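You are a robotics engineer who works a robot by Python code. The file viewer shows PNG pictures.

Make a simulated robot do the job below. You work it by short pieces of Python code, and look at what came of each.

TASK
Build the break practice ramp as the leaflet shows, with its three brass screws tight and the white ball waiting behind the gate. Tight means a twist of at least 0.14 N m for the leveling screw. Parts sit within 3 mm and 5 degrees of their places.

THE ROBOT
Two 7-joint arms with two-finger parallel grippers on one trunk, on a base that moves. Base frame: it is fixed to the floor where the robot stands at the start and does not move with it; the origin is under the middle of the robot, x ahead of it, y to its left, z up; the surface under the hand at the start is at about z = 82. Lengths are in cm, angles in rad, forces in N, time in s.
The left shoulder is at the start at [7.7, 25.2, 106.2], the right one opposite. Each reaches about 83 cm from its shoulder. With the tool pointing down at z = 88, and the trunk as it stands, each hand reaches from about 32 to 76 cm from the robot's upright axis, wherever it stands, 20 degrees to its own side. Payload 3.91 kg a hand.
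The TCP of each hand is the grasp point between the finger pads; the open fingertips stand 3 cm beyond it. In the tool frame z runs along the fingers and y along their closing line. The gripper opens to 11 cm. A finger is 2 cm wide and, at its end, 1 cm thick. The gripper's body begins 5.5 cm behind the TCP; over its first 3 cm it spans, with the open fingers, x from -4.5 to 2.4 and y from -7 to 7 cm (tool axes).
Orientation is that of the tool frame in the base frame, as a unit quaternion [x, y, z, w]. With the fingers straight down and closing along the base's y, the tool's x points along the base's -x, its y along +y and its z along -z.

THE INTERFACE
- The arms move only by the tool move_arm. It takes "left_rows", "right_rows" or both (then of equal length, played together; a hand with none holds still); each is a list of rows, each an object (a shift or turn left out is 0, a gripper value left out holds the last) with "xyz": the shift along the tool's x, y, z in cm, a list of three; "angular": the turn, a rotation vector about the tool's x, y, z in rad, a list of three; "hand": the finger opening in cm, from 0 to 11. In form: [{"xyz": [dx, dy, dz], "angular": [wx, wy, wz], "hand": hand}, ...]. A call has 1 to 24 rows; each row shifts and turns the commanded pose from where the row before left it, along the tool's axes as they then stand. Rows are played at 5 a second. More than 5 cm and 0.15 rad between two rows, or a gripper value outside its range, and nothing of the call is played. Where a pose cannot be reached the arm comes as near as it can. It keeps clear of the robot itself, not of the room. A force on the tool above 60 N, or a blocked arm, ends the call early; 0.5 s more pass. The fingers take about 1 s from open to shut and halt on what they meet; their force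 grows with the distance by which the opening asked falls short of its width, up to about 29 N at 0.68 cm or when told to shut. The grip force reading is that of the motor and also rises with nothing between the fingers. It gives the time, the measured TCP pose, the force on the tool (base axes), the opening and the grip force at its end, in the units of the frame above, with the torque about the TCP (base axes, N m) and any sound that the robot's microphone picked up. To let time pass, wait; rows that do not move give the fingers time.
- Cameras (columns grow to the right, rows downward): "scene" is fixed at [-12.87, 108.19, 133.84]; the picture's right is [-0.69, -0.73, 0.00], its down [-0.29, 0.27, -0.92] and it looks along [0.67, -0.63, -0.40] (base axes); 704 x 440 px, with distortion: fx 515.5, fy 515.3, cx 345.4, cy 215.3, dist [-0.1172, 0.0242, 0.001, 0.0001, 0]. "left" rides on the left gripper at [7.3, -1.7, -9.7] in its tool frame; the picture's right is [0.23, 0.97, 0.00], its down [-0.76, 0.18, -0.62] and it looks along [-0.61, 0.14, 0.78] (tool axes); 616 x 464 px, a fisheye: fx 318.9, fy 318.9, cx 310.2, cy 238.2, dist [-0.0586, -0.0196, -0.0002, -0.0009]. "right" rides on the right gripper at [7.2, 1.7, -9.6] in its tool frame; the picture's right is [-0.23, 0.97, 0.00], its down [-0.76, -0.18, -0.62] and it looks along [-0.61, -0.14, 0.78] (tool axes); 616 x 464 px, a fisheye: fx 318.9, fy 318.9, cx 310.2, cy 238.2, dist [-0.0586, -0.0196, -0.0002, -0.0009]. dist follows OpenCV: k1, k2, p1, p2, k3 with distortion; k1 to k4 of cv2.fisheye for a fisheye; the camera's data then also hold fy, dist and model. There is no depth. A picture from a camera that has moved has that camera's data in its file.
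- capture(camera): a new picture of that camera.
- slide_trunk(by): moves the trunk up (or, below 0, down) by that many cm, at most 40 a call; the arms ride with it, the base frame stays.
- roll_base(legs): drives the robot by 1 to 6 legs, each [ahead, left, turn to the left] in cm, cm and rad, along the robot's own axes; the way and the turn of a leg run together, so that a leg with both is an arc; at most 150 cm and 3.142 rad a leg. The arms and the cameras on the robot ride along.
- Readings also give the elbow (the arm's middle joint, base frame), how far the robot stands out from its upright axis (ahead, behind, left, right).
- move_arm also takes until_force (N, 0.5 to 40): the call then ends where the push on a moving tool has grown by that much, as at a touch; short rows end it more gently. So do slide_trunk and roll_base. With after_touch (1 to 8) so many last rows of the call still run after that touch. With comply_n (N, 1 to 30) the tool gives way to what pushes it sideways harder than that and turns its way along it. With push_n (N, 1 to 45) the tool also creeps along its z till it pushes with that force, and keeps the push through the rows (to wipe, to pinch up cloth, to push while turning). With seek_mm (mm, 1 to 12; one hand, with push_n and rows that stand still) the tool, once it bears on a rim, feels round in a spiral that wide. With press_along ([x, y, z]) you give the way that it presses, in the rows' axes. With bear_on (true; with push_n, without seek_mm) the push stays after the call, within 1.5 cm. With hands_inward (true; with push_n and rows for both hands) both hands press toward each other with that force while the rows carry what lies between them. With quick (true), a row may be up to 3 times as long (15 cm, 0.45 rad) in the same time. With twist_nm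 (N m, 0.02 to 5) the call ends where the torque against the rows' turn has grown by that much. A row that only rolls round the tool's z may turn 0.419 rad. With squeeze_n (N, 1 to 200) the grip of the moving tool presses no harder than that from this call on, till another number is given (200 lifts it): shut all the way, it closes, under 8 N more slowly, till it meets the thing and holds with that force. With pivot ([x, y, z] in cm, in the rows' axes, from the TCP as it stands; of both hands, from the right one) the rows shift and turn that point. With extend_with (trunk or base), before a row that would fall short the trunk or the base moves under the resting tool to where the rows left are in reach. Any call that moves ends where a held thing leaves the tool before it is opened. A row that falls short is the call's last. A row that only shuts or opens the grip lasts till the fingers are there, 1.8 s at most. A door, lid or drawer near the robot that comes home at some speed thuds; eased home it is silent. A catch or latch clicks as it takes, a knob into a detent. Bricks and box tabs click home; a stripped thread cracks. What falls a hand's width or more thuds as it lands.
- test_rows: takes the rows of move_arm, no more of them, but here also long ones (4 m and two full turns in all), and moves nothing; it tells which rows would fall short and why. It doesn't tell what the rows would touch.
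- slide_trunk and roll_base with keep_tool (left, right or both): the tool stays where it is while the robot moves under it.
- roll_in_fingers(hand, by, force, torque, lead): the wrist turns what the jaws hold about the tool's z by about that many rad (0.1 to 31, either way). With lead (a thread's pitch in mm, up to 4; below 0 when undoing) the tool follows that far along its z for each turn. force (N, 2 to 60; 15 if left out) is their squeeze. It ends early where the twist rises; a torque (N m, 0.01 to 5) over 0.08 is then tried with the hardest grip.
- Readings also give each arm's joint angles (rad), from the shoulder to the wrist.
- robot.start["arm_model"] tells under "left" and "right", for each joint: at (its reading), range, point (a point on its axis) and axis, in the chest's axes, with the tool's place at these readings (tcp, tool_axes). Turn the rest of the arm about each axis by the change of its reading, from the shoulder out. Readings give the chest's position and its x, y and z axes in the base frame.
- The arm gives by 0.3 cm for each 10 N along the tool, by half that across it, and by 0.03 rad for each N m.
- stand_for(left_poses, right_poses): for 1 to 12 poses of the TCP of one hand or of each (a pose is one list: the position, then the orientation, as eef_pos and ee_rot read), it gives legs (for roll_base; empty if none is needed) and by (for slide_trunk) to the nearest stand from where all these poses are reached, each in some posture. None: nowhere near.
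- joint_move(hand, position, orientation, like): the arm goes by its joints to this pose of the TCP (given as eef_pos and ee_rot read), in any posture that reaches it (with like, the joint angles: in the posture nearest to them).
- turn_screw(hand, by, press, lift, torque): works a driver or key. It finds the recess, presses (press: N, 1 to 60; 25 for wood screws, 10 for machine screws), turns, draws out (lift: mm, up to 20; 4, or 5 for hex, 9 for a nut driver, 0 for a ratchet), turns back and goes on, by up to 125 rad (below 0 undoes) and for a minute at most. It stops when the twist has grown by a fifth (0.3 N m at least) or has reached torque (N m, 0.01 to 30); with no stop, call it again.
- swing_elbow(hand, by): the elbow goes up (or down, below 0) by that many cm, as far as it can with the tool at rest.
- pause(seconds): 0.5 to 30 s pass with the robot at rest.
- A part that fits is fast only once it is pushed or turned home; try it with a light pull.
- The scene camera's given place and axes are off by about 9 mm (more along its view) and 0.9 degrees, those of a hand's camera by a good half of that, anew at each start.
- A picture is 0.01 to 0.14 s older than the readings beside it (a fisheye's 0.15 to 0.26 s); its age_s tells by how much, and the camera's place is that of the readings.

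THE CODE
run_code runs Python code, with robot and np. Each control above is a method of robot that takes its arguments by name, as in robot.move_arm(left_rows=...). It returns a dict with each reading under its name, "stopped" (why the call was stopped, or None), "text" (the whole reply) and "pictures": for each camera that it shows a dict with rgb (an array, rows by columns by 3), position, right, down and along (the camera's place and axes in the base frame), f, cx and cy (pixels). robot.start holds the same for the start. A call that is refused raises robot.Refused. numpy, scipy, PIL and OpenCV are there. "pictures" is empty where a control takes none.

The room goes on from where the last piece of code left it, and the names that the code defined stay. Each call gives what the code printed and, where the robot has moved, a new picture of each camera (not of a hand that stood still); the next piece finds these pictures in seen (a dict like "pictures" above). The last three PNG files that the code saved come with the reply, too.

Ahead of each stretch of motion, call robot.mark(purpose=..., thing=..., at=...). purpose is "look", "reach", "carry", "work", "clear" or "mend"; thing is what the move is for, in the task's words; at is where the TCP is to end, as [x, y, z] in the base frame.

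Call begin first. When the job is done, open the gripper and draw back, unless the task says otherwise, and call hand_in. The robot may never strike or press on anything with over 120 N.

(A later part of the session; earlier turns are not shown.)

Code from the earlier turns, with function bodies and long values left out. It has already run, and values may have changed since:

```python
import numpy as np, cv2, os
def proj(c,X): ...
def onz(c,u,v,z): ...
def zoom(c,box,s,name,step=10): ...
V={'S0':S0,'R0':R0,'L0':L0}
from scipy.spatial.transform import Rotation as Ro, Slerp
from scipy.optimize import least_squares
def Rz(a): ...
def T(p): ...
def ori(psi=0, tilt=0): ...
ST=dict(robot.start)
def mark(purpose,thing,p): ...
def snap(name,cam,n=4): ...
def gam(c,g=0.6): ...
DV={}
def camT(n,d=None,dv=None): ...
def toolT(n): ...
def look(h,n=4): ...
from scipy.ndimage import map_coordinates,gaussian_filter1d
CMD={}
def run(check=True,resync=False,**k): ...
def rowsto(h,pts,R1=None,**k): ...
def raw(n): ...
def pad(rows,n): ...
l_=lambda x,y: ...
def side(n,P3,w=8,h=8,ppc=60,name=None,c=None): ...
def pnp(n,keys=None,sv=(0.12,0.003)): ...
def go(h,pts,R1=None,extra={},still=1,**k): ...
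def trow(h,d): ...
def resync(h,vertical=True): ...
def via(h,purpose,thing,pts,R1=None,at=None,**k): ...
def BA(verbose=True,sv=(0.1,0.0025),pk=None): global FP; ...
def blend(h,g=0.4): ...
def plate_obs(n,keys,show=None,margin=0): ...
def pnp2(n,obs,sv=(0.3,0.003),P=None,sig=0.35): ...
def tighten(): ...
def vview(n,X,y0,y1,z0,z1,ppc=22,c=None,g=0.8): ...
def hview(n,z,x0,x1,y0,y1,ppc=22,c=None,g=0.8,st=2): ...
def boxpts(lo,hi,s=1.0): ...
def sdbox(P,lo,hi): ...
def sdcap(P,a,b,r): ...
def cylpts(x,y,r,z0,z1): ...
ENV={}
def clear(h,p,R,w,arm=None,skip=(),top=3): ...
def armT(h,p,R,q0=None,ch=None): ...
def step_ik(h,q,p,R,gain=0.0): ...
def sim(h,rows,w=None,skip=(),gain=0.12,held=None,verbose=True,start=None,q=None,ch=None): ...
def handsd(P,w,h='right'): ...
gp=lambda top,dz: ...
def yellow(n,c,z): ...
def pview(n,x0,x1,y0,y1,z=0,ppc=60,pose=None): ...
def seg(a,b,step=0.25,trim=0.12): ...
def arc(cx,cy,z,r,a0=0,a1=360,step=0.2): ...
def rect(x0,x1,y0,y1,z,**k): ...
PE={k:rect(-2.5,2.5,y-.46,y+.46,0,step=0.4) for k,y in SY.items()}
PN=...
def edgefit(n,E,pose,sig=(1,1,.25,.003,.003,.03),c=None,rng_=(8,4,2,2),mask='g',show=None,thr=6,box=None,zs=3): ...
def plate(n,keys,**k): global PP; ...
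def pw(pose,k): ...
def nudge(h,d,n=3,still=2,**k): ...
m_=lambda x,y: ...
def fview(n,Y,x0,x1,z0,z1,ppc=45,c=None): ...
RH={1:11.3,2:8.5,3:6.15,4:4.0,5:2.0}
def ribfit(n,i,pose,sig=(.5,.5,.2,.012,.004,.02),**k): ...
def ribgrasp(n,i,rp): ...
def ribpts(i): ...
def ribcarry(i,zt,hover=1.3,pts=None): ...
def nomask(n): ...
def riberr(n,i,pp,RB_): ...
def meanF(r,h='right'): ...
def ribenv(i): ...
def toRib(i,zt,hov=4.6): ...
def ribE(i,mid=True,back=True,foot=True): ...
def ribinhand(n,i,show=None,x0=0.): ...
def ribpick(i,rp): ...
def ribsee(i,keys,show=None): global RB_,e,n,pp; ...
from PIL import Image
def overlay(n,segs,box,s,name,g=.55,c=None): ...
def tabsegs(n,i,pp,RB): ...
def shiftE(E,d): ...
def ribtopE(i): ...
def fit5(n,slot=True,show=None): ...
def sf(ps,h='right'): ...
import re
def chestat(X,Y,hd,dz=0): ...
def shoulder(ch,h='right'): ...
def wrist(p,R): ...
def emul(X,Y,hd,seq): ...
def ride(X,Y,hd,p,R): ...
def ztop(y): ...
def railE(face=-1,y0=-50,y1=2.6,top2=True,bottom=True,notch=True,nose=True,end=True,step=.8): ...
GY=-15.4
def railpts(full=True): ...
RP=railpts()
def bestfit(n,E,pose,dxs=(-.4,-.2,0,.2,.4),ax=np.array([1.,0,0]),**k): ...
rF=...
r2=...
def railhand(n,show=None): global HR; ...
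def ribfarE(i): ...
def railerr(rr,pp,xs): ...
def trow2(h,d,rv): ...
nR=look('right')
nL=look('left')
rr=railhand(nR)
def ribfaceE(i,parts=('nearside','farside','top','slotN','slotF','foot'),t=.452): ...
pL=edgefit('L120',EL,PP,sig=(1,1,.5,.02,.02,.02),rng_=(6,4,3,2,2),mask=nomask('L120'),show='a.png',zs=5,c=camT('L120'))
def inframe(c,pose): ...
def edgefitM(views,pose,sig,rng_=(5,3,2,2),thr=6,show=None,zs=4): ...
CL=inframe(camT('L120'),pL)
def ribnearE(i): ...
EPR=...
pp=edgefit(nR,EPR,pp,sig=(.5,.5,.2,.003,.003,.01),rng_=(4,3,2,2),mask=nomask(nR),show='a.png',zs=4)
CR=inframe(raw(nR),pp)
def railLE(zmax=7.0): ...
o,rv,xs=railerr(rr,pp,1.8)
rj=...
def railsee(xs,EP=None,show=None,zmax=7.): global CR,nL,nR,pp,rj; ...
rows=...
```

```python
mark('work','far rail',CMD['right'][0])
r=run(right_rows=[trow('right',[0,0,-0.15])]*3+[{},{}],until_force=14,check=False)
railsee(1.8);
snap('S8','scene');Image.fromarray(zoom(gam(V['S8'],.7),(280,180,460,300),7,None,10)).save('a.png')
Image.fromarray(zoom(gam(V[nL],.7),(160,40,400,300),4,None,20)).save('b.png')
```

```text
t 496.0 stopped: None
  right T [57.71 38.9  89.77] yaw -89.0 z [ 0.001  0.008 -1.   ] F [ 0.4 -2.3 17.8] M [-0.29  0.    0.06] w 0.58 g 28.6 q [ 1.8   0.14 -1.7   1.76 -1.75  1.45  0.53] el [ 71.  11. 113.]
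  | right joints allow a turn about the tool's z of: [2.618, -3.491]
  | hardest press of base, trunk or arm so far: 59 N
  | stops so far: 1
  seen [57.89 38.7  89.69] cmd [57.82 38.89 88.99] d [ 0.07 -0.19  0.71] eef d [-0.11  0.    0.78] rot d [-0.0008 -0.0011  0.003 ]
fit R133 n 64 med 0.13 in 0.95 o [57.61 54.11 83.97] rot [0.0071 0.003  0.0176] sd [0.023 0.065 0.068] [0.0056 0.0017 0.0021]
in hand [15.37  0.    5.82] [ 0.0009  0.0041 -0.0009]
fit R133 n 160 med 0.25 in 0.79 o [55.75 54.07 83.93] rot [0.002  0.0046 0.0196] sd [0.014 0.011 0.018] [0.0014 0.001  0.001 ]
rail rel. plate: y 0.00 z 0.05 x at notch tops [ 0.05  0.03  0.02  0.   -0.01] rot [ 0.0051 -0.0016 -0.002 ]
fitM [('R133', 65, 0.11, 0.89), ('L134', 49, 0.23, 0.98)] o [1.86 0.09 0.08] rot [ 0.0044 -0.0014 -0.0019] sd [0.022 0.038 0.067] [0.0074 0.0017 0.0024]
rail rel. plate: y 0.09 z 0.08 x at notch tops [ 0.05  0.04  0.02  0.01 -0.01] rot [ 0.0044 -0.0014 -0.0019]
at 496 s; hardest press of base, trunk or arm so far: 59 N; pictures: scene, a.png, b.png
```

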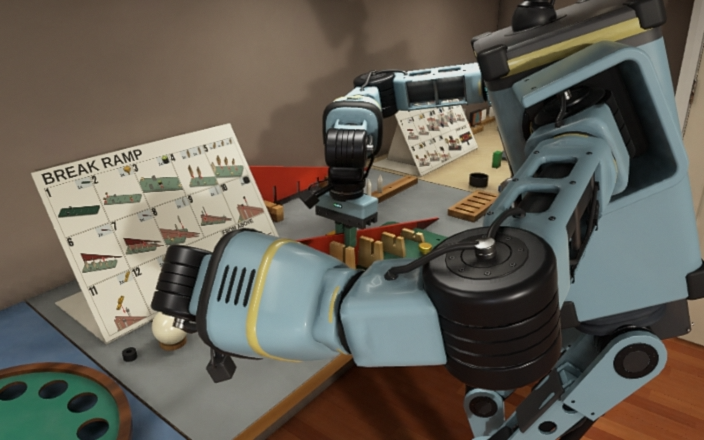

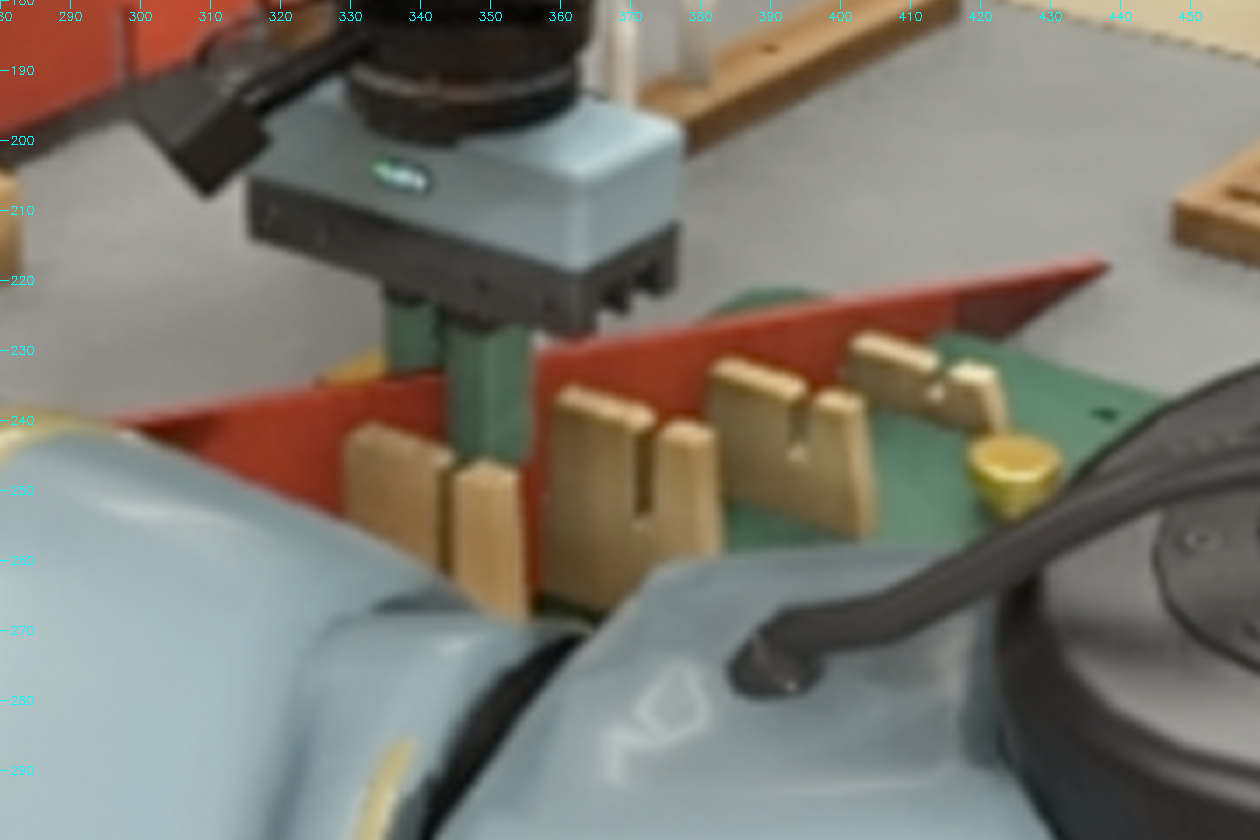

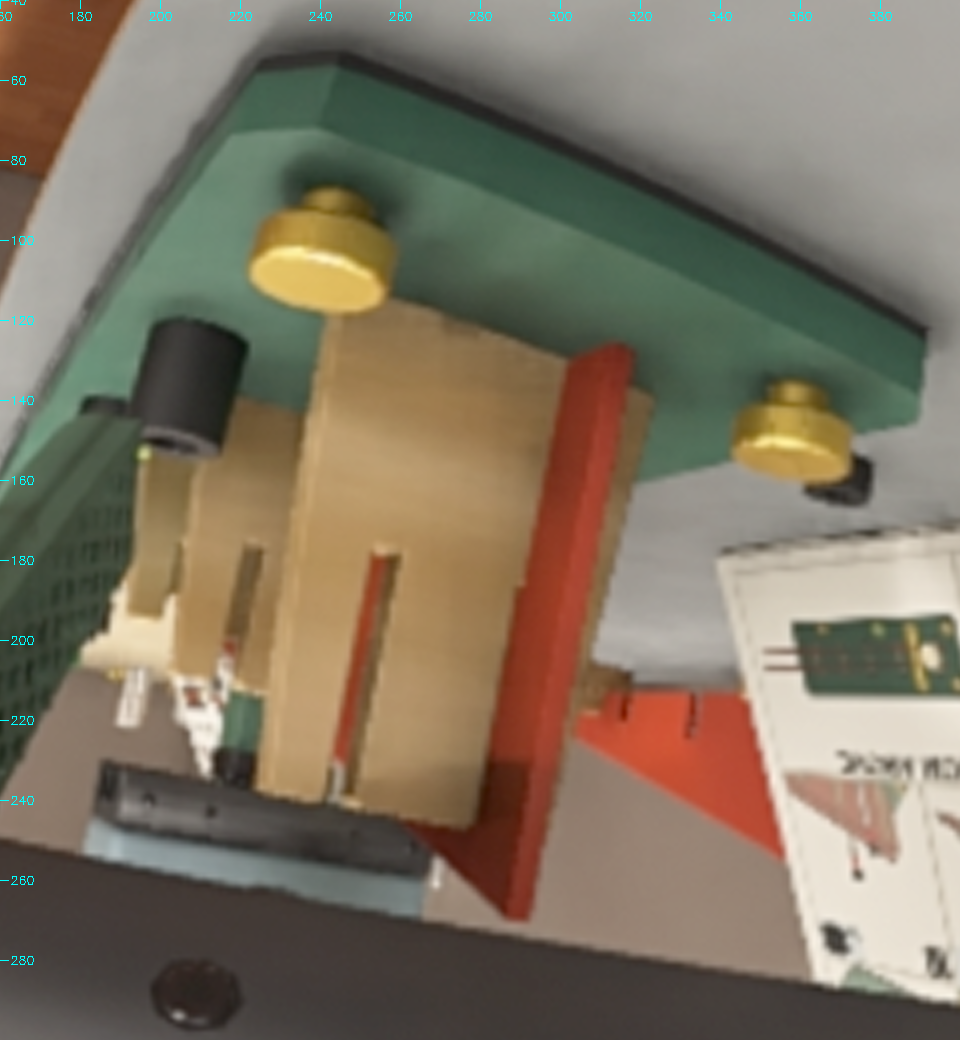

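```python
ims=[hview(k,85.4,87,97,22,30,ppc=70,st=1,c=raw(k),g=.6) for k in('R125','R127')]
a=np.hstack(ims)
b=np.hstack([zoom(gam(V['R125'],.6),(540,155,596,205),10,None,10),zoom(gam(V['R127'],.6),(560,182,616,232),10,None,10)])
Image.fromarray(np.vstack([a,b])).save('a.png')
```

```text
at 496 s; hardest press of base, trunk or arm so far: 59 N; pictures: a.png
```

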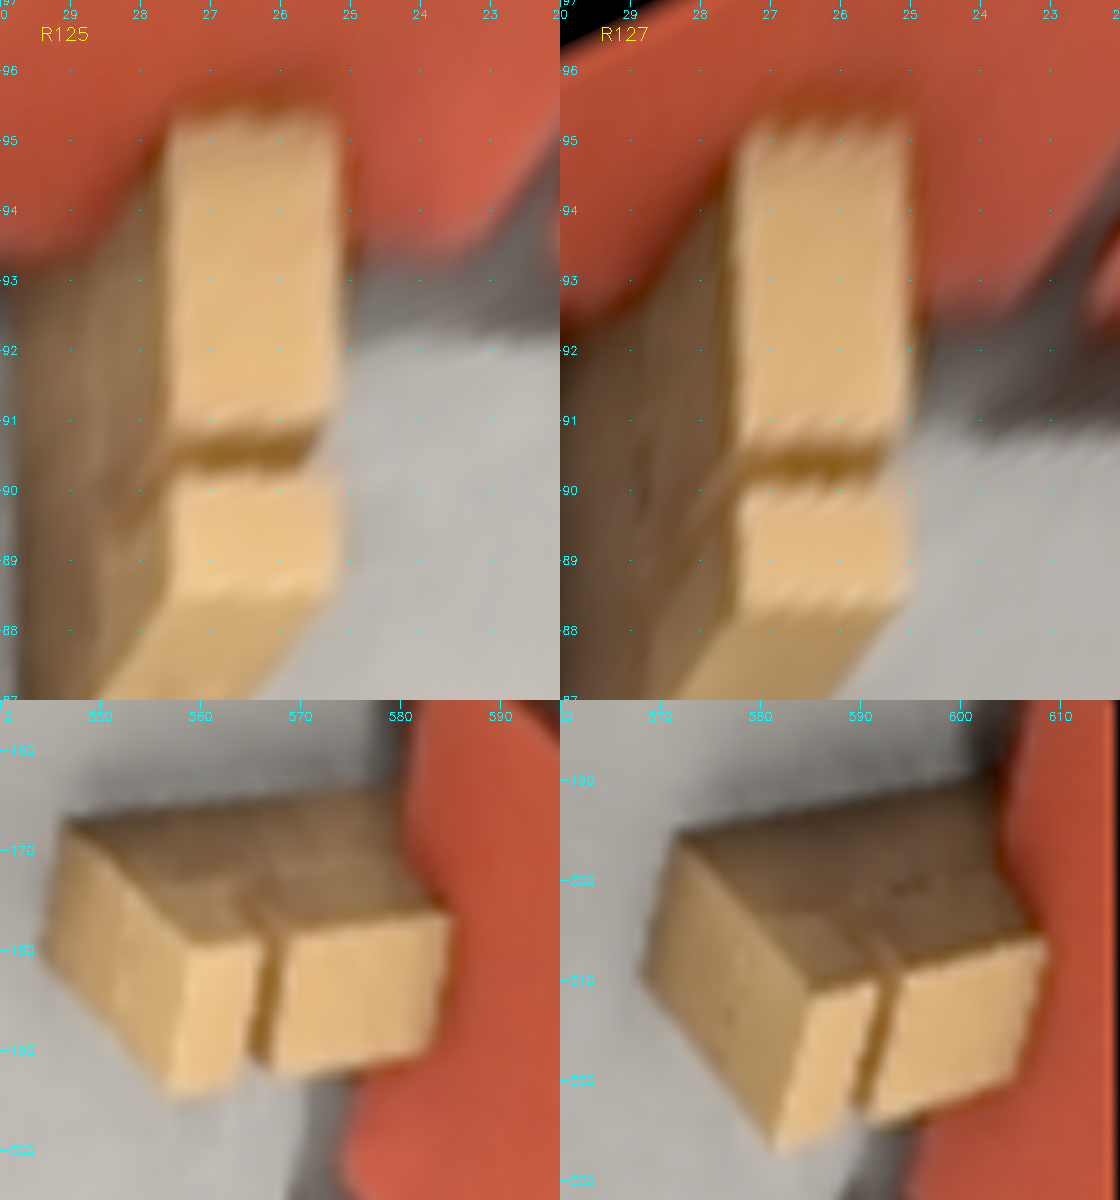

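```python
def handsd(P,w,h='right'):
    s=1 if h=='right' else -1;b=max(5.5,w/2+1.5)
    d=[sdbox(P,[-4.5,-b,-8.5],[2.4,b,-5.5]),sdbox(P,[-4.5,-5.5,-11.5],[2.6,5.5,-8.5]),sdcap(P,np.array([0,0,-13.]),np.array([0,0,-16.]),4.0),sdcap(P,np.array([0,0,-19.]),np.array([0,0,-19.5]),5.6),sdcap(P,np.array([8.5,1.8*s,-10.8]),np.array([8.3,2.*s,-12.]),1.9),sdcap(P,np.array([3,.6*s,-12.5]),np.array([8,1.8*s,-12.]),1.3)]
    for g in(1,-1):
        a,b=sorted([g*w/2,g*(w/2+1.05)]);d.append(sdbox(P,[-1,a,0],[1,b,3.03]))
        a,b=sorted([g*w/2,g*(w/2+1.5)]);d.append(sdbox(P,[-1.1,a,-5.5],[1.1,b,0.2]))
    return np.min(d,0)
ENV['wall']=np.array([[100.65,y,z] for y in np.arange(-30,45,1.5) for z in np.arange(82,135,1.5)])
PP=(np.array([55.75,54.08,83.95]),Rz(0.0185))
ENV['rampF']=PP[0]+(RP+[1.8,0,0])@PP[1].T
ENV['railF']=rF[0]+RP@rF[1].T
TH=np.radians(3.0);Rt=Ro.from_rotvec([0,-TH,0]).as_matrix()@ori(-89.5);print(Rt[:,2])
GZ2=ztop(GY)-1.0
foot=rF[0]+rF[1]@[0,GY,0];g2=foot-Rt[:,2]*GZ2;h2=foot-Rt[:,2]*(GZ2+6.2);print(g2,h2)
mark('clear','far rail',[57.8,38.8,97])
run(right_rows=[dict(trow('right',[0,0,0.6]),hand=2.4),{}],check=False)
resync('right',True);p0=CMD['right'][0]
rows=rowsto('right',[[p0[0],p0[1],100.5],[70,24,106],[85,17.5,106],h2-Rt[:,2]*4-[0.4,0,0],h2],Rt,rad=[3,8,5,3],v=4.2,rr=(0.3,0.8))
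sim('right',rows,gain=0);print(robot.test_rows(right_rows=rows)['text'])
```

```text
[ 0.05233596  0.         -0.99862953]
[94.87151938 16.55346153 91.16182328] [94.54703645 16.55346153 97.3533264 ]
t 496.7 stopped: None
  right T [57.75 39.   89.6 ] yaw -89.0 z [ 0.003  0.008 -1.   ] F [-0.4 -0.6 -0.1] M [0.01 0.01 0.  ] w 2.38 g 0.0 q [ 1.8   0.14 -1.7   1.76 -1.75  1.44  0.53] el [ 71.  11. 113.]
  | right joints allow a turn about the tool's z of: [2.618, -3.491]
  | hardest press of base, trunk or arm so far: 59 N
  | stops so far: 1
  seen [57.76 38.69 89.69] cmd [57.82 38.89 89.59] d [-0.06 -0.21  0.1 ] eef d [-0.07  0.11  0.01] rot d [-0.0025 -0.001   0.0031]
17 rows; clear [(0.9, 'wall', 16), (1.1, 'arm-wall', 16), (1.1, 'rampF', 0), (2.0, 'railF', 16), (2.7, 'R3', 0), (3.2, 'R2', 0)] q [ 1.9   0.71 -1.54  1.21 -1.65  1.52 -0.6 ] elbow end [ 74.  -7. 117.] min z 114.0
every row is in reach
at 497 s; hardest press of base, trunk or arm so far: 59 N; pictures: scene, right
```

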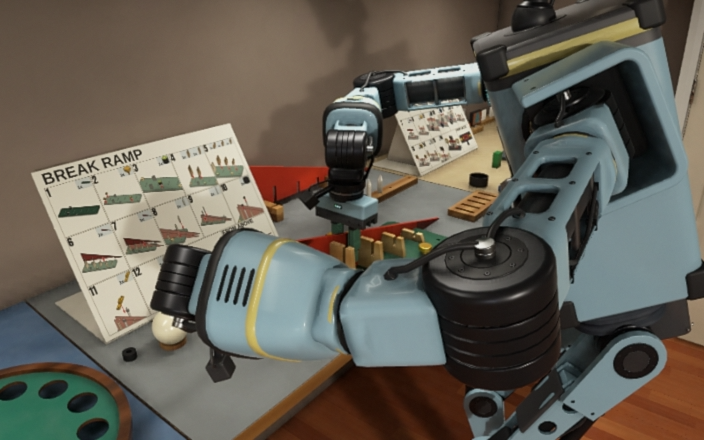

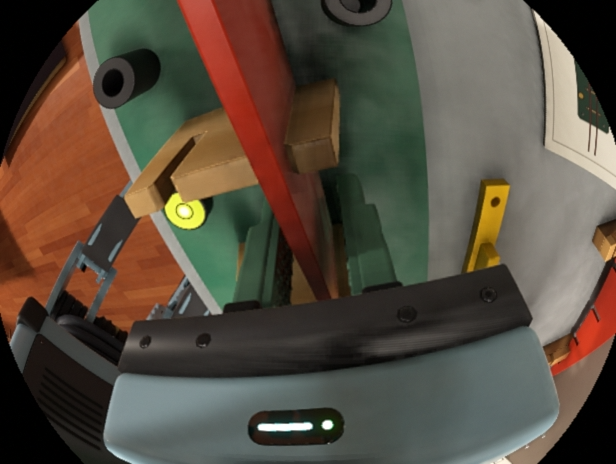

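```python
hh=h2+[-0.6,0,0.3]
rows=rowsto('right',[[p0[0],p0[1],100.5],[70,24,106],[84,17.5,106],hh+[-1.0,0,3.5],hh],Rt,rad=[3,8,5,3],v=4.2,rr=(0.3,0.8))
sim('right',rows,gain=0);mark('reach','near rail (back one in the holder)',g2)
run(right_rows=pad(rows,len(rows)+3))
nR=look('right');p,R=toolT(nR)
rF=bestfit(nR,railE(face=1,y1=-4,y0=-30,notch=True,step=.5),rF,sig=(.6,.3,.15,.003,.008,.012),rng_=(4,3,2,2),show='a.png',zs=4)
c=raw(nR);Image.fromarray(zoom(gam(V[nR],.6),(200,0,560,340),3,None,20)).save('b.png');print(p,R[:,2])
```

```text
17 rows; clear [(1.1, 'rampF', 0), (1.5, 'wall', 16), (1.7, 'arm-wall', 16), (2.2, 'railF', 16), (2.7, 'R3', 0), (3.2, 'R2', 0)] q [ 1.91  0.72 -1.54  1.24 -1.65  1.53 -0.58] elbow end [ 74.  -8. 117.] min z 114.0
t 500.8 stopped: None
  right T [93.84 16.41 97.44] yaw -89.5 z [ 0.05   0.006 -0.999] F [-0.2 -0.2 -0.2] M [-0.03  0.   -0.02] w 2.38 g 0.1 q [ 1.88  0.73 -1.52  1.26 -1.66  1.53 -0.58] el [ 74.  -8. 117.]
  | right joints allow a turn about the tool's z of: [3.491, -2.269]
  | hardest press of base, trunk or arm so far: 59 N
  | stops so far: 1
  seen [93.99 16.17 97.42] cmd [93.95 16.55 97.65] d [ 0.04 -0.38 -0.23] eef d [-0.11 -0.14 -0.21] rot d [ 0.0081  0.002  -0.0009]
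fit R135 n 80 med 0.14 in 1.00 o [95.7  31.99 83.74] rot [ 0.0004 -0.0354  0.0018] sd [0.031 0.277 0.138] [0.003  0.0016 0.0022]
[93.98965704 16.17367094 97.42438347] [ 0.05030422  0.00809094 -0.99870117]
at 501 s; hardest press of base, trunk or arm so far: 59 N; pictures: scene, right, a.png, b.png
```

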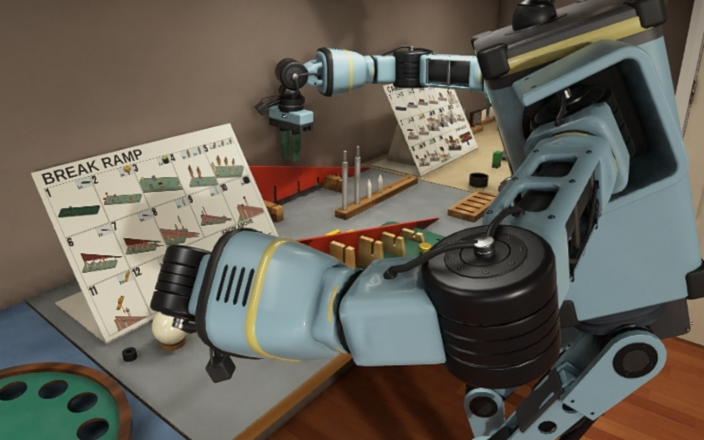

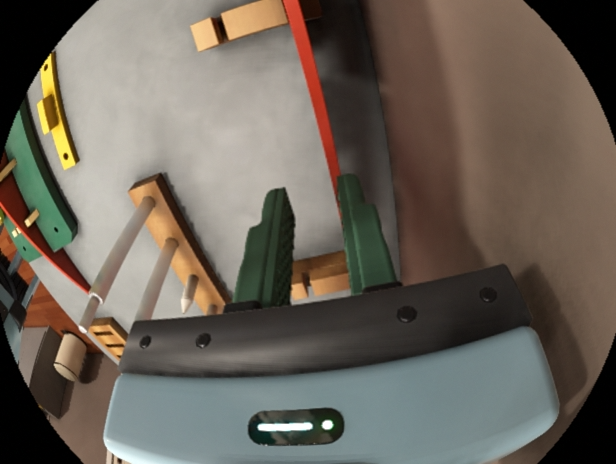

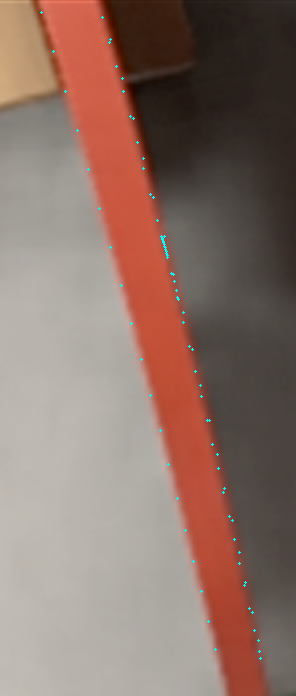

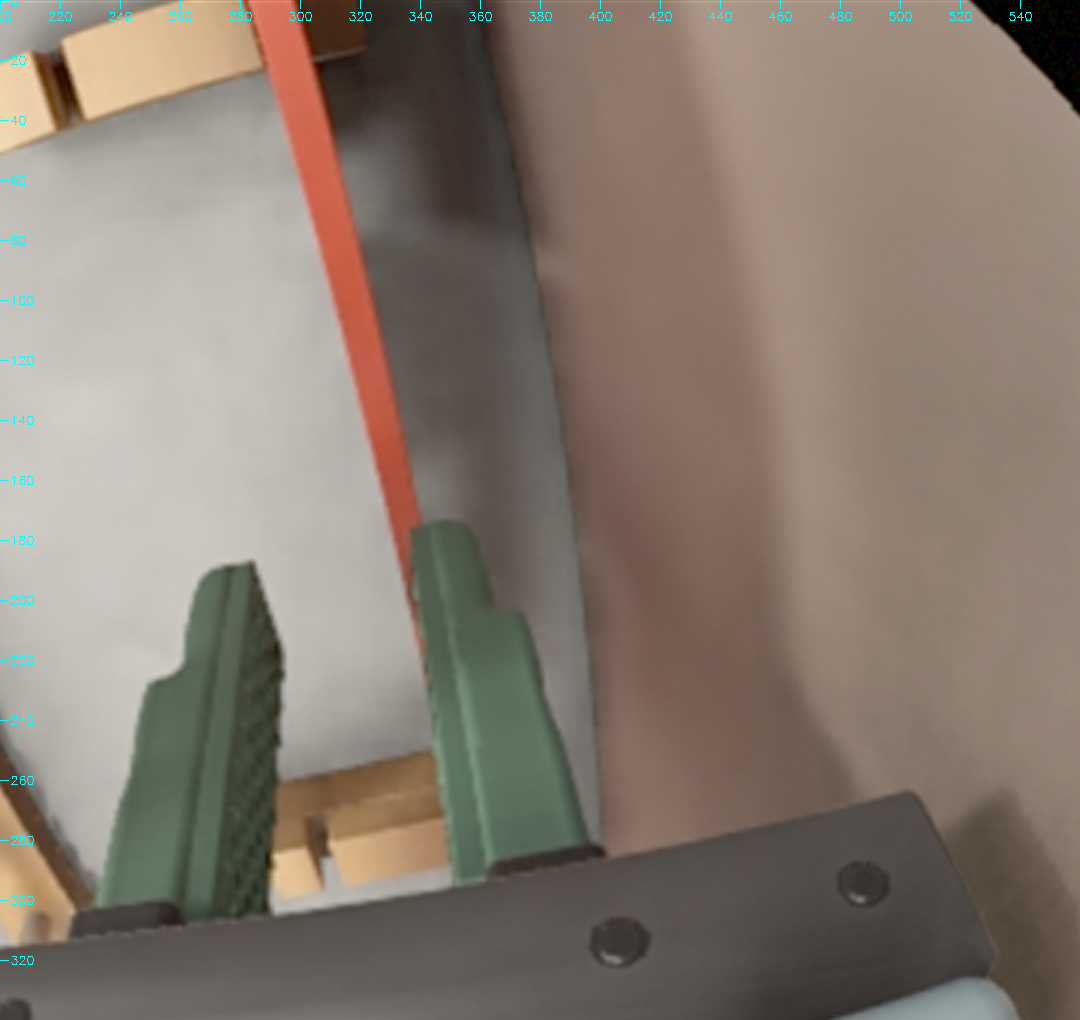

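```python
rF=edgefit(nR,railE(face=1,y1=-4,y0=-17,notch=False,bottom=False,step=.4),(np.array([95.2,31.95,83.78]),Ro.from_rotvec([0,-0.002,.008]).as_matrix()),sig=(.6,.01,.05,.002,.002,.008),rng_=(4,3,2,2))
c=raw(nR);print('back edge',[onz(c,u,v,82).round(2) for u,v in((361,2),(374,60),(385,120),(394.5,200),(399.5,270))])
print('slot',onz(c,217.5,43.5,85.4).round(2),onz(c,227.5,39.5,85.4).round(2),onz(c,210,17,85.4).round(2),onz(c,220,12.5,85.4).round(2))
p,R=toolT(nR);foot=rF[0]+rF[1]@[0,GY,0];top=rF[0]+rF[1]@[0,GY,ztop(GY)];print('foot',foot.round(2),'top',top.round(2),'tool',p.round(2))
g2=foot-R[:,2]*GZ2*np.array([1,0,1]);print('grasp',g2.round(2),'body corner X',(g2+R@[0,5.5,-5.5])[0].round(2),(g2+R@[0,-5.5,-5.5])[0].round(2))
```

```text
fit R135 n 47 med 0.24 in 1.00 o [95.29 31.95 83.77] rot [ 0.0002 -0.002   0.0097] sd [0.034 0.01  0.049] [0.002  0.002  0.0023]
back edge [array([101.  ,  26.29,  82.  ]), array([100.95,  20.82,  82.  ]), array([100.99,  15.23,  82.  ]), array([100.97,   6.77,  82.  ]), array([100.99,  -3.17,  82.  ])]
slot [89.82 25.31 85.4 ] [90.59 25.35 85.4 ] [89.85 27.64 85.4 ] [90.62 27.71 85.4 ]
foot [95.44 16.55 83.77] top [95.42 16.55 92.15] tool [93.99 16.17 97.42]
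grasp [95.07 16.55 91.14] body corner X 100.29 89.3
at 501 s; hardest press of base, trunk or arm so far: 59 N; pictures: none, as the robot has not moved
```

```python
p0,R0=CMD['right'];d=g2-p;tg=p0+d-[0.08,0.05,0]
rows=rowsto('right',[tg-R0[:,2]*5.0,tg],R0,v=0.8,rad=0.6,w=2.8)
print(len(rows));r=run(right_rows=rows+[{},{}],until_force=4,check=False)
nR=look('right');p,R=toolT(nR)
r2=bestfit(nR,railE(face=1,y1=-6,y0=-14,notch=False,bottom=False,step=.3),rF,sig=(.6,.01,.1,.002,.003,.008),rng_=(4,3,2,2),show='a.png',zs=3,mask=nomask(nR))
print('top in tool',(R.T@(r2[0]+r2[1]@[0,GY,ztop(GY)]-p)).round(2),'foot in tool',(R.T@(r2[0]+r2[1]@[0,GY,0]-p)).round(2))
```

```text
11
t 504.2 stopped: None
  right T [94.87 16.71 91.15] yaw -89.5 z [ 0.05   0.006 -0.999] F [ 0.3 -0.2 -0.1] M [0.   0.01 0.  ] w 2.77 g 0.1 q [ 1.8   0.68 -1.57  1.16 -1.68  1.41 -0.62] el [ 74.  -6. 115.]
  | right joints allow a turn about the tool's z of: [3.665, -2.269]
  | hardest press of base, trunk or arm so far: 59 N
  | stops so far: 1
  seen [94.83 16.67 91.14] cmd [94.95 16.88 91.37] d [-0.12 -0.21 -0.23] eef d [-0.07 -0.17 -0.22] rot d [ 0.007   0.0021 -0.0018]
numpy/_core/fromnumeric.py:3860: RuntimeWarning: Mean of empty slice.
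  return _methods._mean(a, axis=axis, dtype=dtype,
numpy/_core/_methods.py:144: RuntimeWarning: invalid value encountered in scalar divide
  ret = ret.dtype.type(ret / rcount)
code71:37: RuntimeWarning: Mean of empty slice.
  print('fit',n,'n',ok.sum(),'med %.2f in %.2f'%(np.median(np.abs(e)),(np.abs(e)<.7).mean()),'o',o.round(2),'rot',Ro.from_matrix(R).as_rotvec().round(4),'sd',sd[:3].round(3),sd[3:].round(4))
Traceback (most recent call last):
  File "code156", line 5, in <module>
    r2=bestfit(nR,railE(face=1,y1=-6,y0=-14,notch=False,bottom=False,step=.3),rF,sig=(.6,.01,.1,.002,.003,.008),rng_=(4,3,2,2),show='a.png',zs=3,mask=nomask(nR))
  File "code140", line 7, in bestfit
    t=b.getvalue();m=re.search(r'n (\d+) med ([\d.]+) in ([\d.]+)',t);sc=int(m[1])*float(m[3])*(1-0.5*float(m[2]))
                                                                             ~^^^
TypeError: 'NoneType' object is not subscriptable
at 504 s; hardest press of base, trunk or arm so far: 59 N; pictures: scene, right
```

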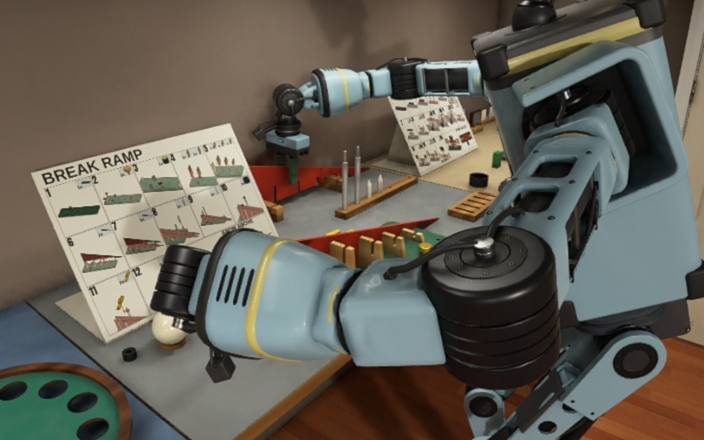

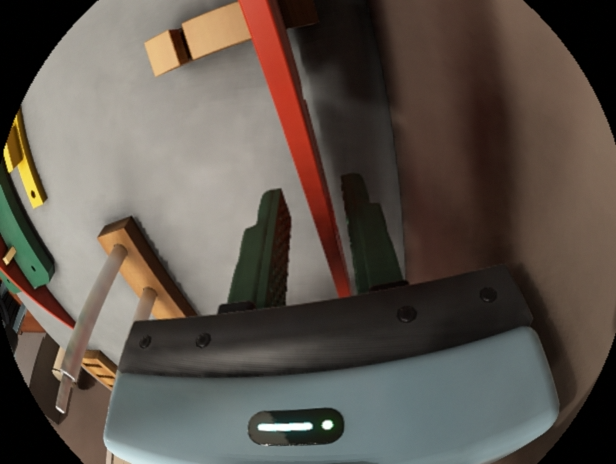

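```python
def bestfit(n,E,pose,dxs=(-.4,-.2,0,.2,.4),ax=np.array([1.,0,0]),**k):
    import io,contextlib,warnings
    best=None
    for dx in dxs:
        b=io.StringIO()
        with contextlib.redirect_stdout(b),warnings.catch_warnings():
            warnings.simplefilter('ignore');o=edgefit(n,E,(pose[0]+dx*ax,pose[1]),**{a:v for a,v in k.items() if a!='show'})
        m=re.search(r'n (\d+) med ([\d.]+) in ([\d.]+)',b.getvalue())
        if not m:continue
        sc=int(m[1])*float(m[3])*(1-0.5*float(m[2]))
        if best is None or sc>best[0]:best=(sc,dx)
    return edgefit(n,E,(pose[0]+best[1]*ax,pose[1]),**k)
r2=bestfit(nR,railE(face=1,y1=-6,y0=-14,notch=False,bottom=False,step=.3),rF,sig=(.6,.01,.1,.002,.003,.008),rng_=(4,3,2,2),show='a.png',zs=3,mask=nomask(nR))
print('top in tool',(R.T@(r2[0]+r2[1]@[0,GY,ztop(GY)]-p)).round(2),'foot in tool',(R.T@(r2[0]+r2[1]@[0,GY,0]-p)).round(2))
```

```text
fit R136 n 53 med 0.14 in 0.96 o [95.23 31.95 83.64] rot [ 0.0005 -0.002   0.0093] sd [0.04  0.01  0.067] [0.002  0.003  0.0018]
top in tool [-0.13  0.57 -0.85] foot in tool [-0.18  0.16  7.53]
at 504 s; hardest press of base, trunk or arm so far: 59 N; pictures: a.png
```

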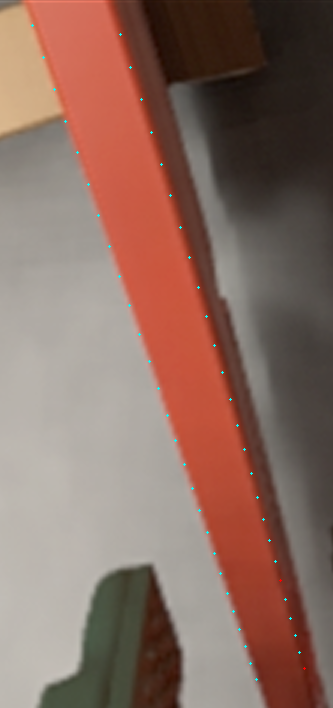

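```python
run(right_rows=[dict(trow('right',[0.07,0,0]),hand=1.4),{'hand':0},{}],check=False)
ENV.pop('railF')
F=T(ST['right_wrist_force']);M=T(ST['right_torque'])
if np.linalg.norm(F)<10:
    mark('carry','near rail',[54.2,38.8,91])
    run(right_rows=[{'xyz':[0,0,-d]} for d in(.3,.6,.8,.9,.7)]+[{},{}],check=False)
    HR=(np.array([15.3,0,7.45]),ori(-90).T);n=look('right');railhand(n,show='a.png')
```

```text
t 505.4 stopped: None
  right T [95.1  16.75 91.05] yaw -89.7 z [ 0.059  0.009 -0.998] F [2.2 0.2 0.7] M [ 0.03 -0.14  0.12] w 0.57 g 29.4 q [ 1.8   0.68 -1.57  1.16 -1.68  1.4  -0.62] el [ 74.  -7. 114.]
  | right joints allow a turn about the tool's z of: [3.665, -2.269]
  | hardest press of base, trunk or arm so far: 59 N
  | stops so far: 1
  seen [95.05 16.56 91.19] cmd [95.02 16.88 91.37] d [ 0.03 -0.32 -0.18] eef d [ 0.08 -0.13 -0.32] rot d [ 0.0079 -0.0038  0.001 ]
t 506.9 stopped: None
  right T [94.89 16.68 94.52] yaw -89.6 z [ 0.053  0.012 -0.999] F [ 0.7  0.9 -1.2] M [ 0.02 -0.02 -0.05] w 0.57 g 29.2 q [ 1.85  0.7  -1.55  1.18 -1.66  1.47 -0.62] el [ 74.  -7. 116.]
  | right joints allow a turn about the tool's z of: [3.665, -2.269]
  | hardest press of base, trunk or arm so far: 59 N
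  | stops so far: 1
  seen [94.89 16.53 94.64] cmd [94.84 16.88 94.67] d [ 0.04 -0.35 -0.03] eef d [ 0.04 -0.2  -0.15] rot d [ 0.0081  0.0028 -0.0022]
fit R137 n 89 med 0.13 in 0.96 o [95.14 31.83 87.18] rot [ 0.0079 -0.0523  0.0043] sd [0.022 0.038 0.091] [0.0055 0.0016 0.0018]
in hand [15.23 -0.03  7.58] [ 0.     -0.0027 -0.0021]
at 507 s; hardest press of base, trunk or arm so far: 59 N; pictures: scene, right, a.png
```

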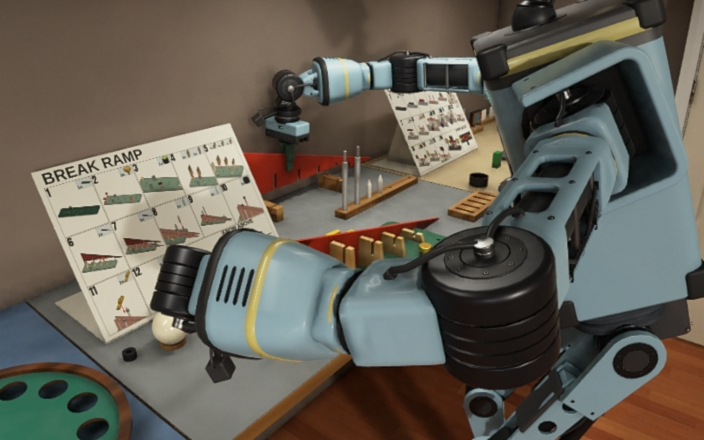

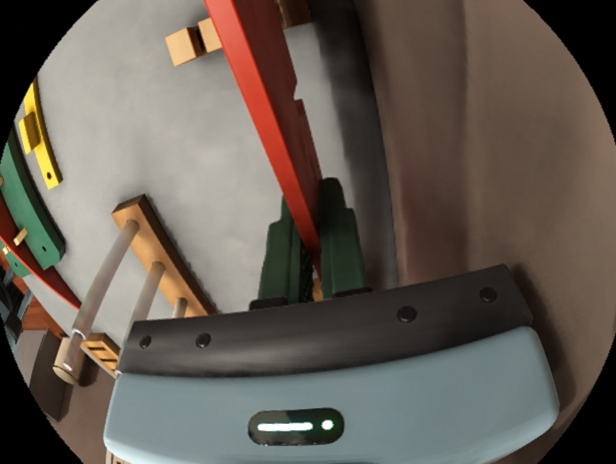

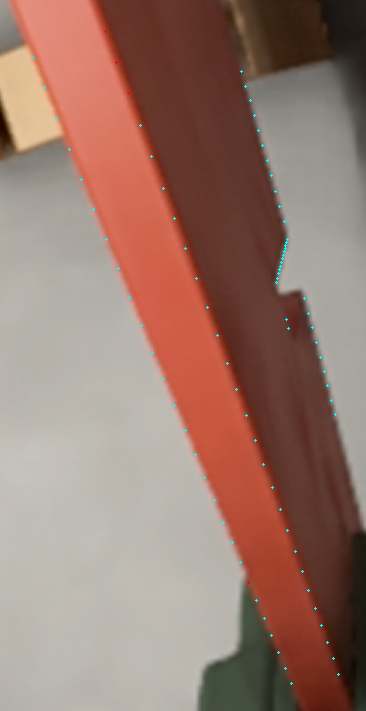

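```python
blend('right',0.6)
HELD=HR[0]+RP@HR[1].T
sN=pw(PP,'s1')+PP[1]@[-1.8,0,0];yw=np.degrees(np.arctan2(PP[1][1,0],PP[1][0,0]));Rp=ori(-90+yw+0.1)
ph=sN+[0,0,11.3+1.0]-Rp@HR[0];p0=CMD['right'][0];print(ph)
rows=rowsto('right',[[p0[0]-3.5,p0[1]+.8,110.8],[70,18,110.8],[ph[0]+.3,ph[1]-3,ph[2]+5],ph],Rp,rad=[7,7,3],v=3.9,rr=(0.15,0.8))
sim('right',rows,gain=0,held=HELD)
run(right_rows=pad(rows,min(24,len(rows)+3)))
nR=look('right');nL=look('left');DV[nL]=DV['L15'].copy();print(nR,nL);rr=railhand(nR)
```

```text
[ 54.28535242  38.81841917 103.83000337]
19 rows; clear [(0.8, 'wall', 0), (1.0, 'arm-wall', 0), (1.1, 'held-R1', 18), (2.5, 'held-blocks', 0), (2.8, 'held-leaf2', 4), (3.3, 'held-leaf', 5)] q [ 2.07  0.1  -1.54  1.85 -1.45  1.58  0.63] elbow end [ 71.  13. 122.] min z 116.0
t 511.4 stopped: None
  right T [ 54.19  39.01 103.85] yaw -88.7 z [-0.001  0.002 -1.   ] F [ 0.3 -0.7 -1.5] M [ 0.01 -0.02 -0.02] w 0.57 g 29.3 q [ 2.08  0.09 -1.55  1.84 -1.44  1.57  0.63] el [ 71.  13. 122.]
  | right joints allow a turn about the tool's z of: [2.793, -3.491]
  | hardest press of base, trunk or arm so far: 59 N
  | stops so far: 1
  seen [ 54.15  38.84 103.74] cmd [ 54.29  38.82 103.83] d [-0.13  0.03 -0.09] eef d [-0.09  0.19  0.02] rot d [0.0013 0.001  0.003 ]
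R138 L139
fit R138 n 91 med 0.12 in 1.00 o [53.8  54.12 96.39] rot [-0.0003  0.0011  0.0212] sd [0.021 0.038 0.083] [0.0054 0.0015 0.0019]
in hand [1.527e+01 1.000e-02 7.370e+00] [-0.0016  0.0001 -0.002 ]
at 511 s; hardest press of base, trunk or arm so far: 59 N; pictures: scene, right
```

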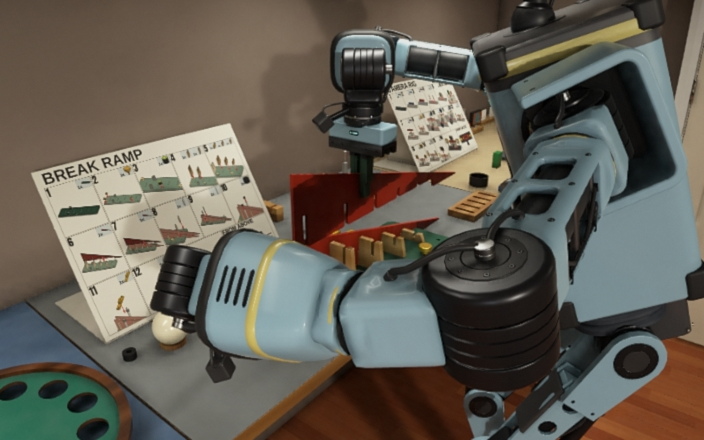

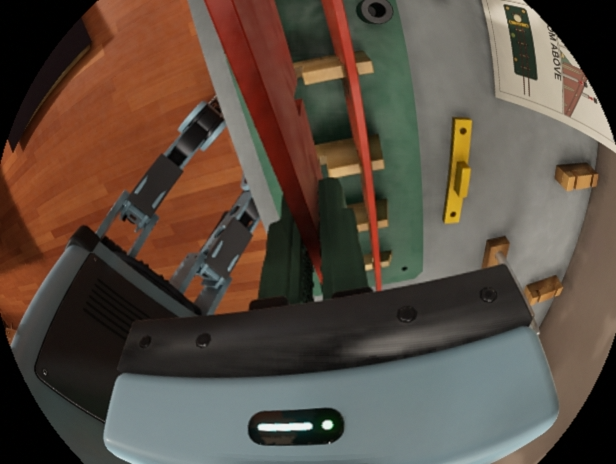

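```python
def ribmidE(i):
    H=RH[i];t=.452;y=PN['s%d'%i][1]
    return shiftE(np.vstack([seg([-1.2,t,H],[1.0,t,H],.2),seg([-1.2,-t,H],[1.0,-t,H],.2),seg([2.8,t,H],[3.38,t,H],.15),seg([2.8,-t,H],[3.38,-t,H],.15),seg([3.38,-t,H],[3.38,t,H],.12)]),[0,y,0])
FRT=shiftE(np.vstack([seg([s*.3,-5,ztop(-5)],[s*.3,-30,ztop(-30)],.7) for s in(1,-1)]),[1.83,0,0])
EPN=np.vstack([PE['kF'],seg([8.5,-5,0],[8.5,-36,0],1),seg([-8.5,-10,0],[-8.5,-24,0],1),ribmidE(2),ribmidE(3),FRT,shiftE(seg([2.9,.452,0],[4.2,.452,0],.2),[0,-19.5,0])])
pp=edgefit(nR,np.vstack([EPN,PE['pF']]),PP,sig=(.5,.5,.2,.003,.003,.01),rng_=(5,3,2,2),mask=nomask(nR),show='a.png',zs=4)
railerr(rr,pp,-1.8)
pL=edgefit(nL,np.vstack([ribfaceE(1,('nearside','top','slotN')),ribfaceE(2,('nearside','topN','slotN')),ribfaceE(3,('topN',)),seg([-7.3,6.5,0],[7.3,6.5,0],.6),seg([-8.5,5,0],[-8.5,-20,0],1.),seg([-1.5,.452,0],[1.2,.452,0],.3),seg([1.53,2.6,.2],[1.53,2.6,12.5],.4),seg([2.13,2.6,.2],[2.13,2.6,12.5],.4)]),pL,sig=(1,1,.5,.02,.02,.02),rng_=(5,3,2,2),mask=nomask(nL),show='b.png',zs=4,c=camT(nL));CL=inframe(camT(nL),pL)
```

```text
fit R138 n 225 med 0.13 in 0.95 o [55.66 54.06 83.87] rot [0.0014 0.0021 0.0175] sd [0.02  0.02  0.054] [0.0016 0.0014 0.0009]
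rail rel. plate: y 0.11 z 12.51 x at notch tops [-0.1  -0.05 -0.02  0.01  0.04] rot [-0.0018 -0.001   0.0037]
fit L139 n 248 med 0.25 in 0.89 o [55.77 53.9  83.83] rot [-0.0002  0.0035  0.014 ] sd [0.023 0.046 0.02 ] [0.0022 0.0023 0.0018]
at 511 s; hardest press of base, trunk or arm so far: 59 N; pictures: a.png, b.png
```

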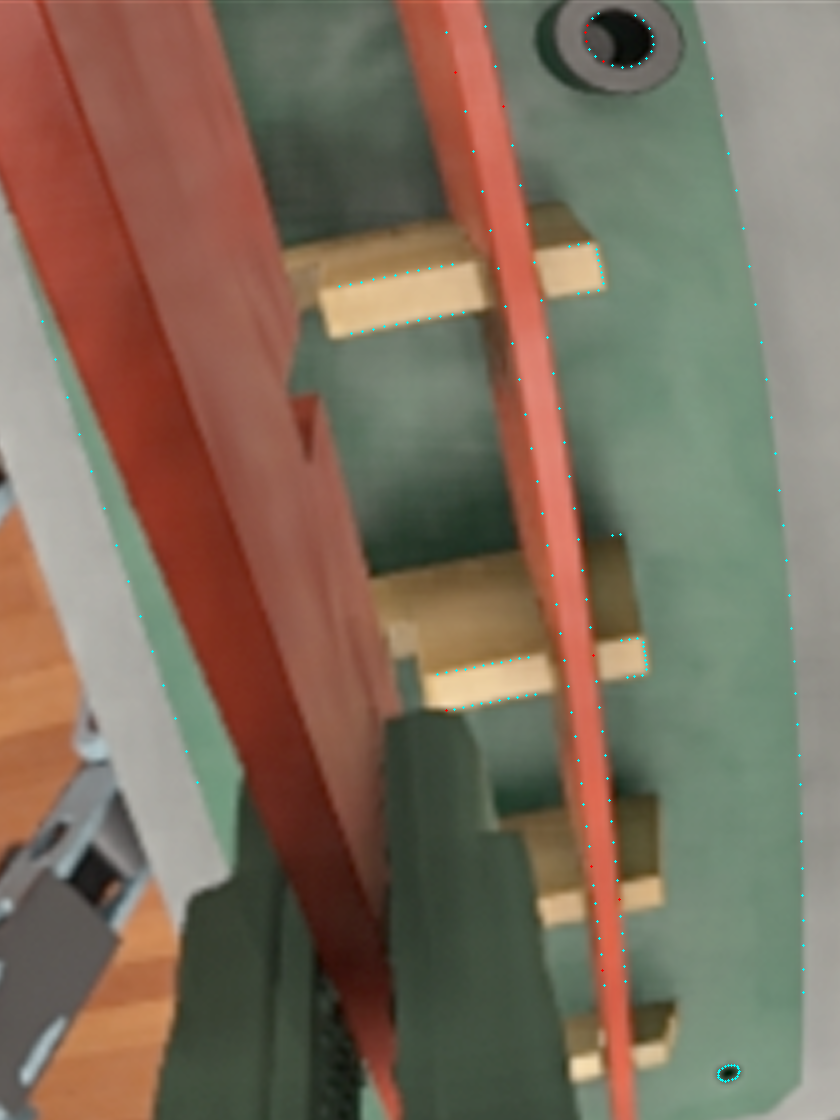

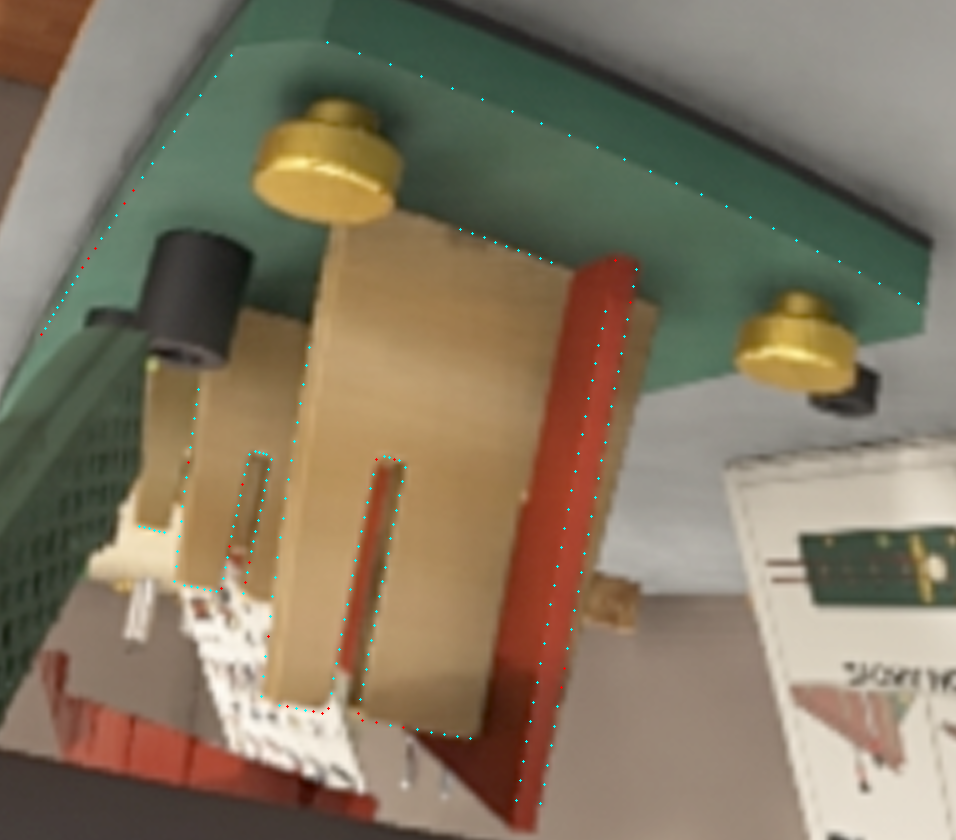

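```python
rows=[trow2('right',[0.02,-0.05,-0.3],[0.001,0,-0.0012]),trow2('right',[0.01,-0.03,-0.4],[0,0,-0.001])]+[trow('right',[0,0,-0.4])]*14+[trow('right',[0,0,-0.2]),{},{}]
r=run(right_rows=rows,until_force=6,check=False)
EPN2=np.vstack([PE['kF'],seg([8.5,-5,0],[8.5,-33,0],1),seg([-8.5,-2,0],[-8.5,-24,0],1),ribmidE(2),shiftE(seg([2.8,.452,RH[3]],[3.38,.452,RH[3]],.15),[0,-19.5,0]),FRT])
railsee(-1.8,EPN2,show='b.png');
```

```text
t 515.4 stopped: None
  right T [54.29 38.98 97.27] yaw -89.3 z [ 0.     0.003 -1.   ] F [-0.1  0.6 -1.6] M [ 0.    0.01 -0.01] w 0.57 g 28.7 q [ 1.98  0.09 -1.65  1.85 -1.57  1.49  0.65] el [ 71.  13. 119.]
  | right joints allow a turn about the tool's z of: [2.269, -3.491]
  | hardest press of base, trunk or arm so far: 59 N
  | stops so far: 1
  seen [54.35 38.82 97.23] cmd [54.32 38.74 97.33] d [ 0.03  0.07 -0.1 ] eef d [-0.03  0.24 -0.06] rot d [-0.0012 -0.0005 -0.0041]
fit R140 n 89 med 0.13 in 0.99 o [54.13 54.14 89.92] rot [-0.0019  0.0013  0.013 ] sd [0.022 0.04  0.083] [0.0055 0.0015 0.0019]
in hand [15.33 -0.    7.31] [-0.0016  0.0018 -0.001 ]
fit R140 n 165 med 0.25 in 0.91 o [55.73 54.11 83.97] rot [0.0006 0.0007 0.0162] sd [0.016 0.024 0.044] [0.0023 0.0011 0.0009]
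rail rel. plate: y 0.06 z 5.95 x at notch tops [0.2  0.17 0.14 0.11 0.08] rot [-0.0025  0.0006 -0.0033]
fitM [('R140', 88, 0.14, 0.99), ('L141', 48, 0.13, 0.92)] o [-1.63  0.02  5.89] rot [-0.0063  0.0012 -0.0014] sd [0.014 0.028 0.077] [0.0067 0.0016 0.0018]
rail rel. plate: y 0.02 z 5.89 x at notch tops [0.18 0.16 0.15 0.14 0.12] rot [-0.0063  0.0012 -0.0014]
at 515 s; hardest press of base, trunk or arm so far: 59 N; pictures: scene, right, b.png
```

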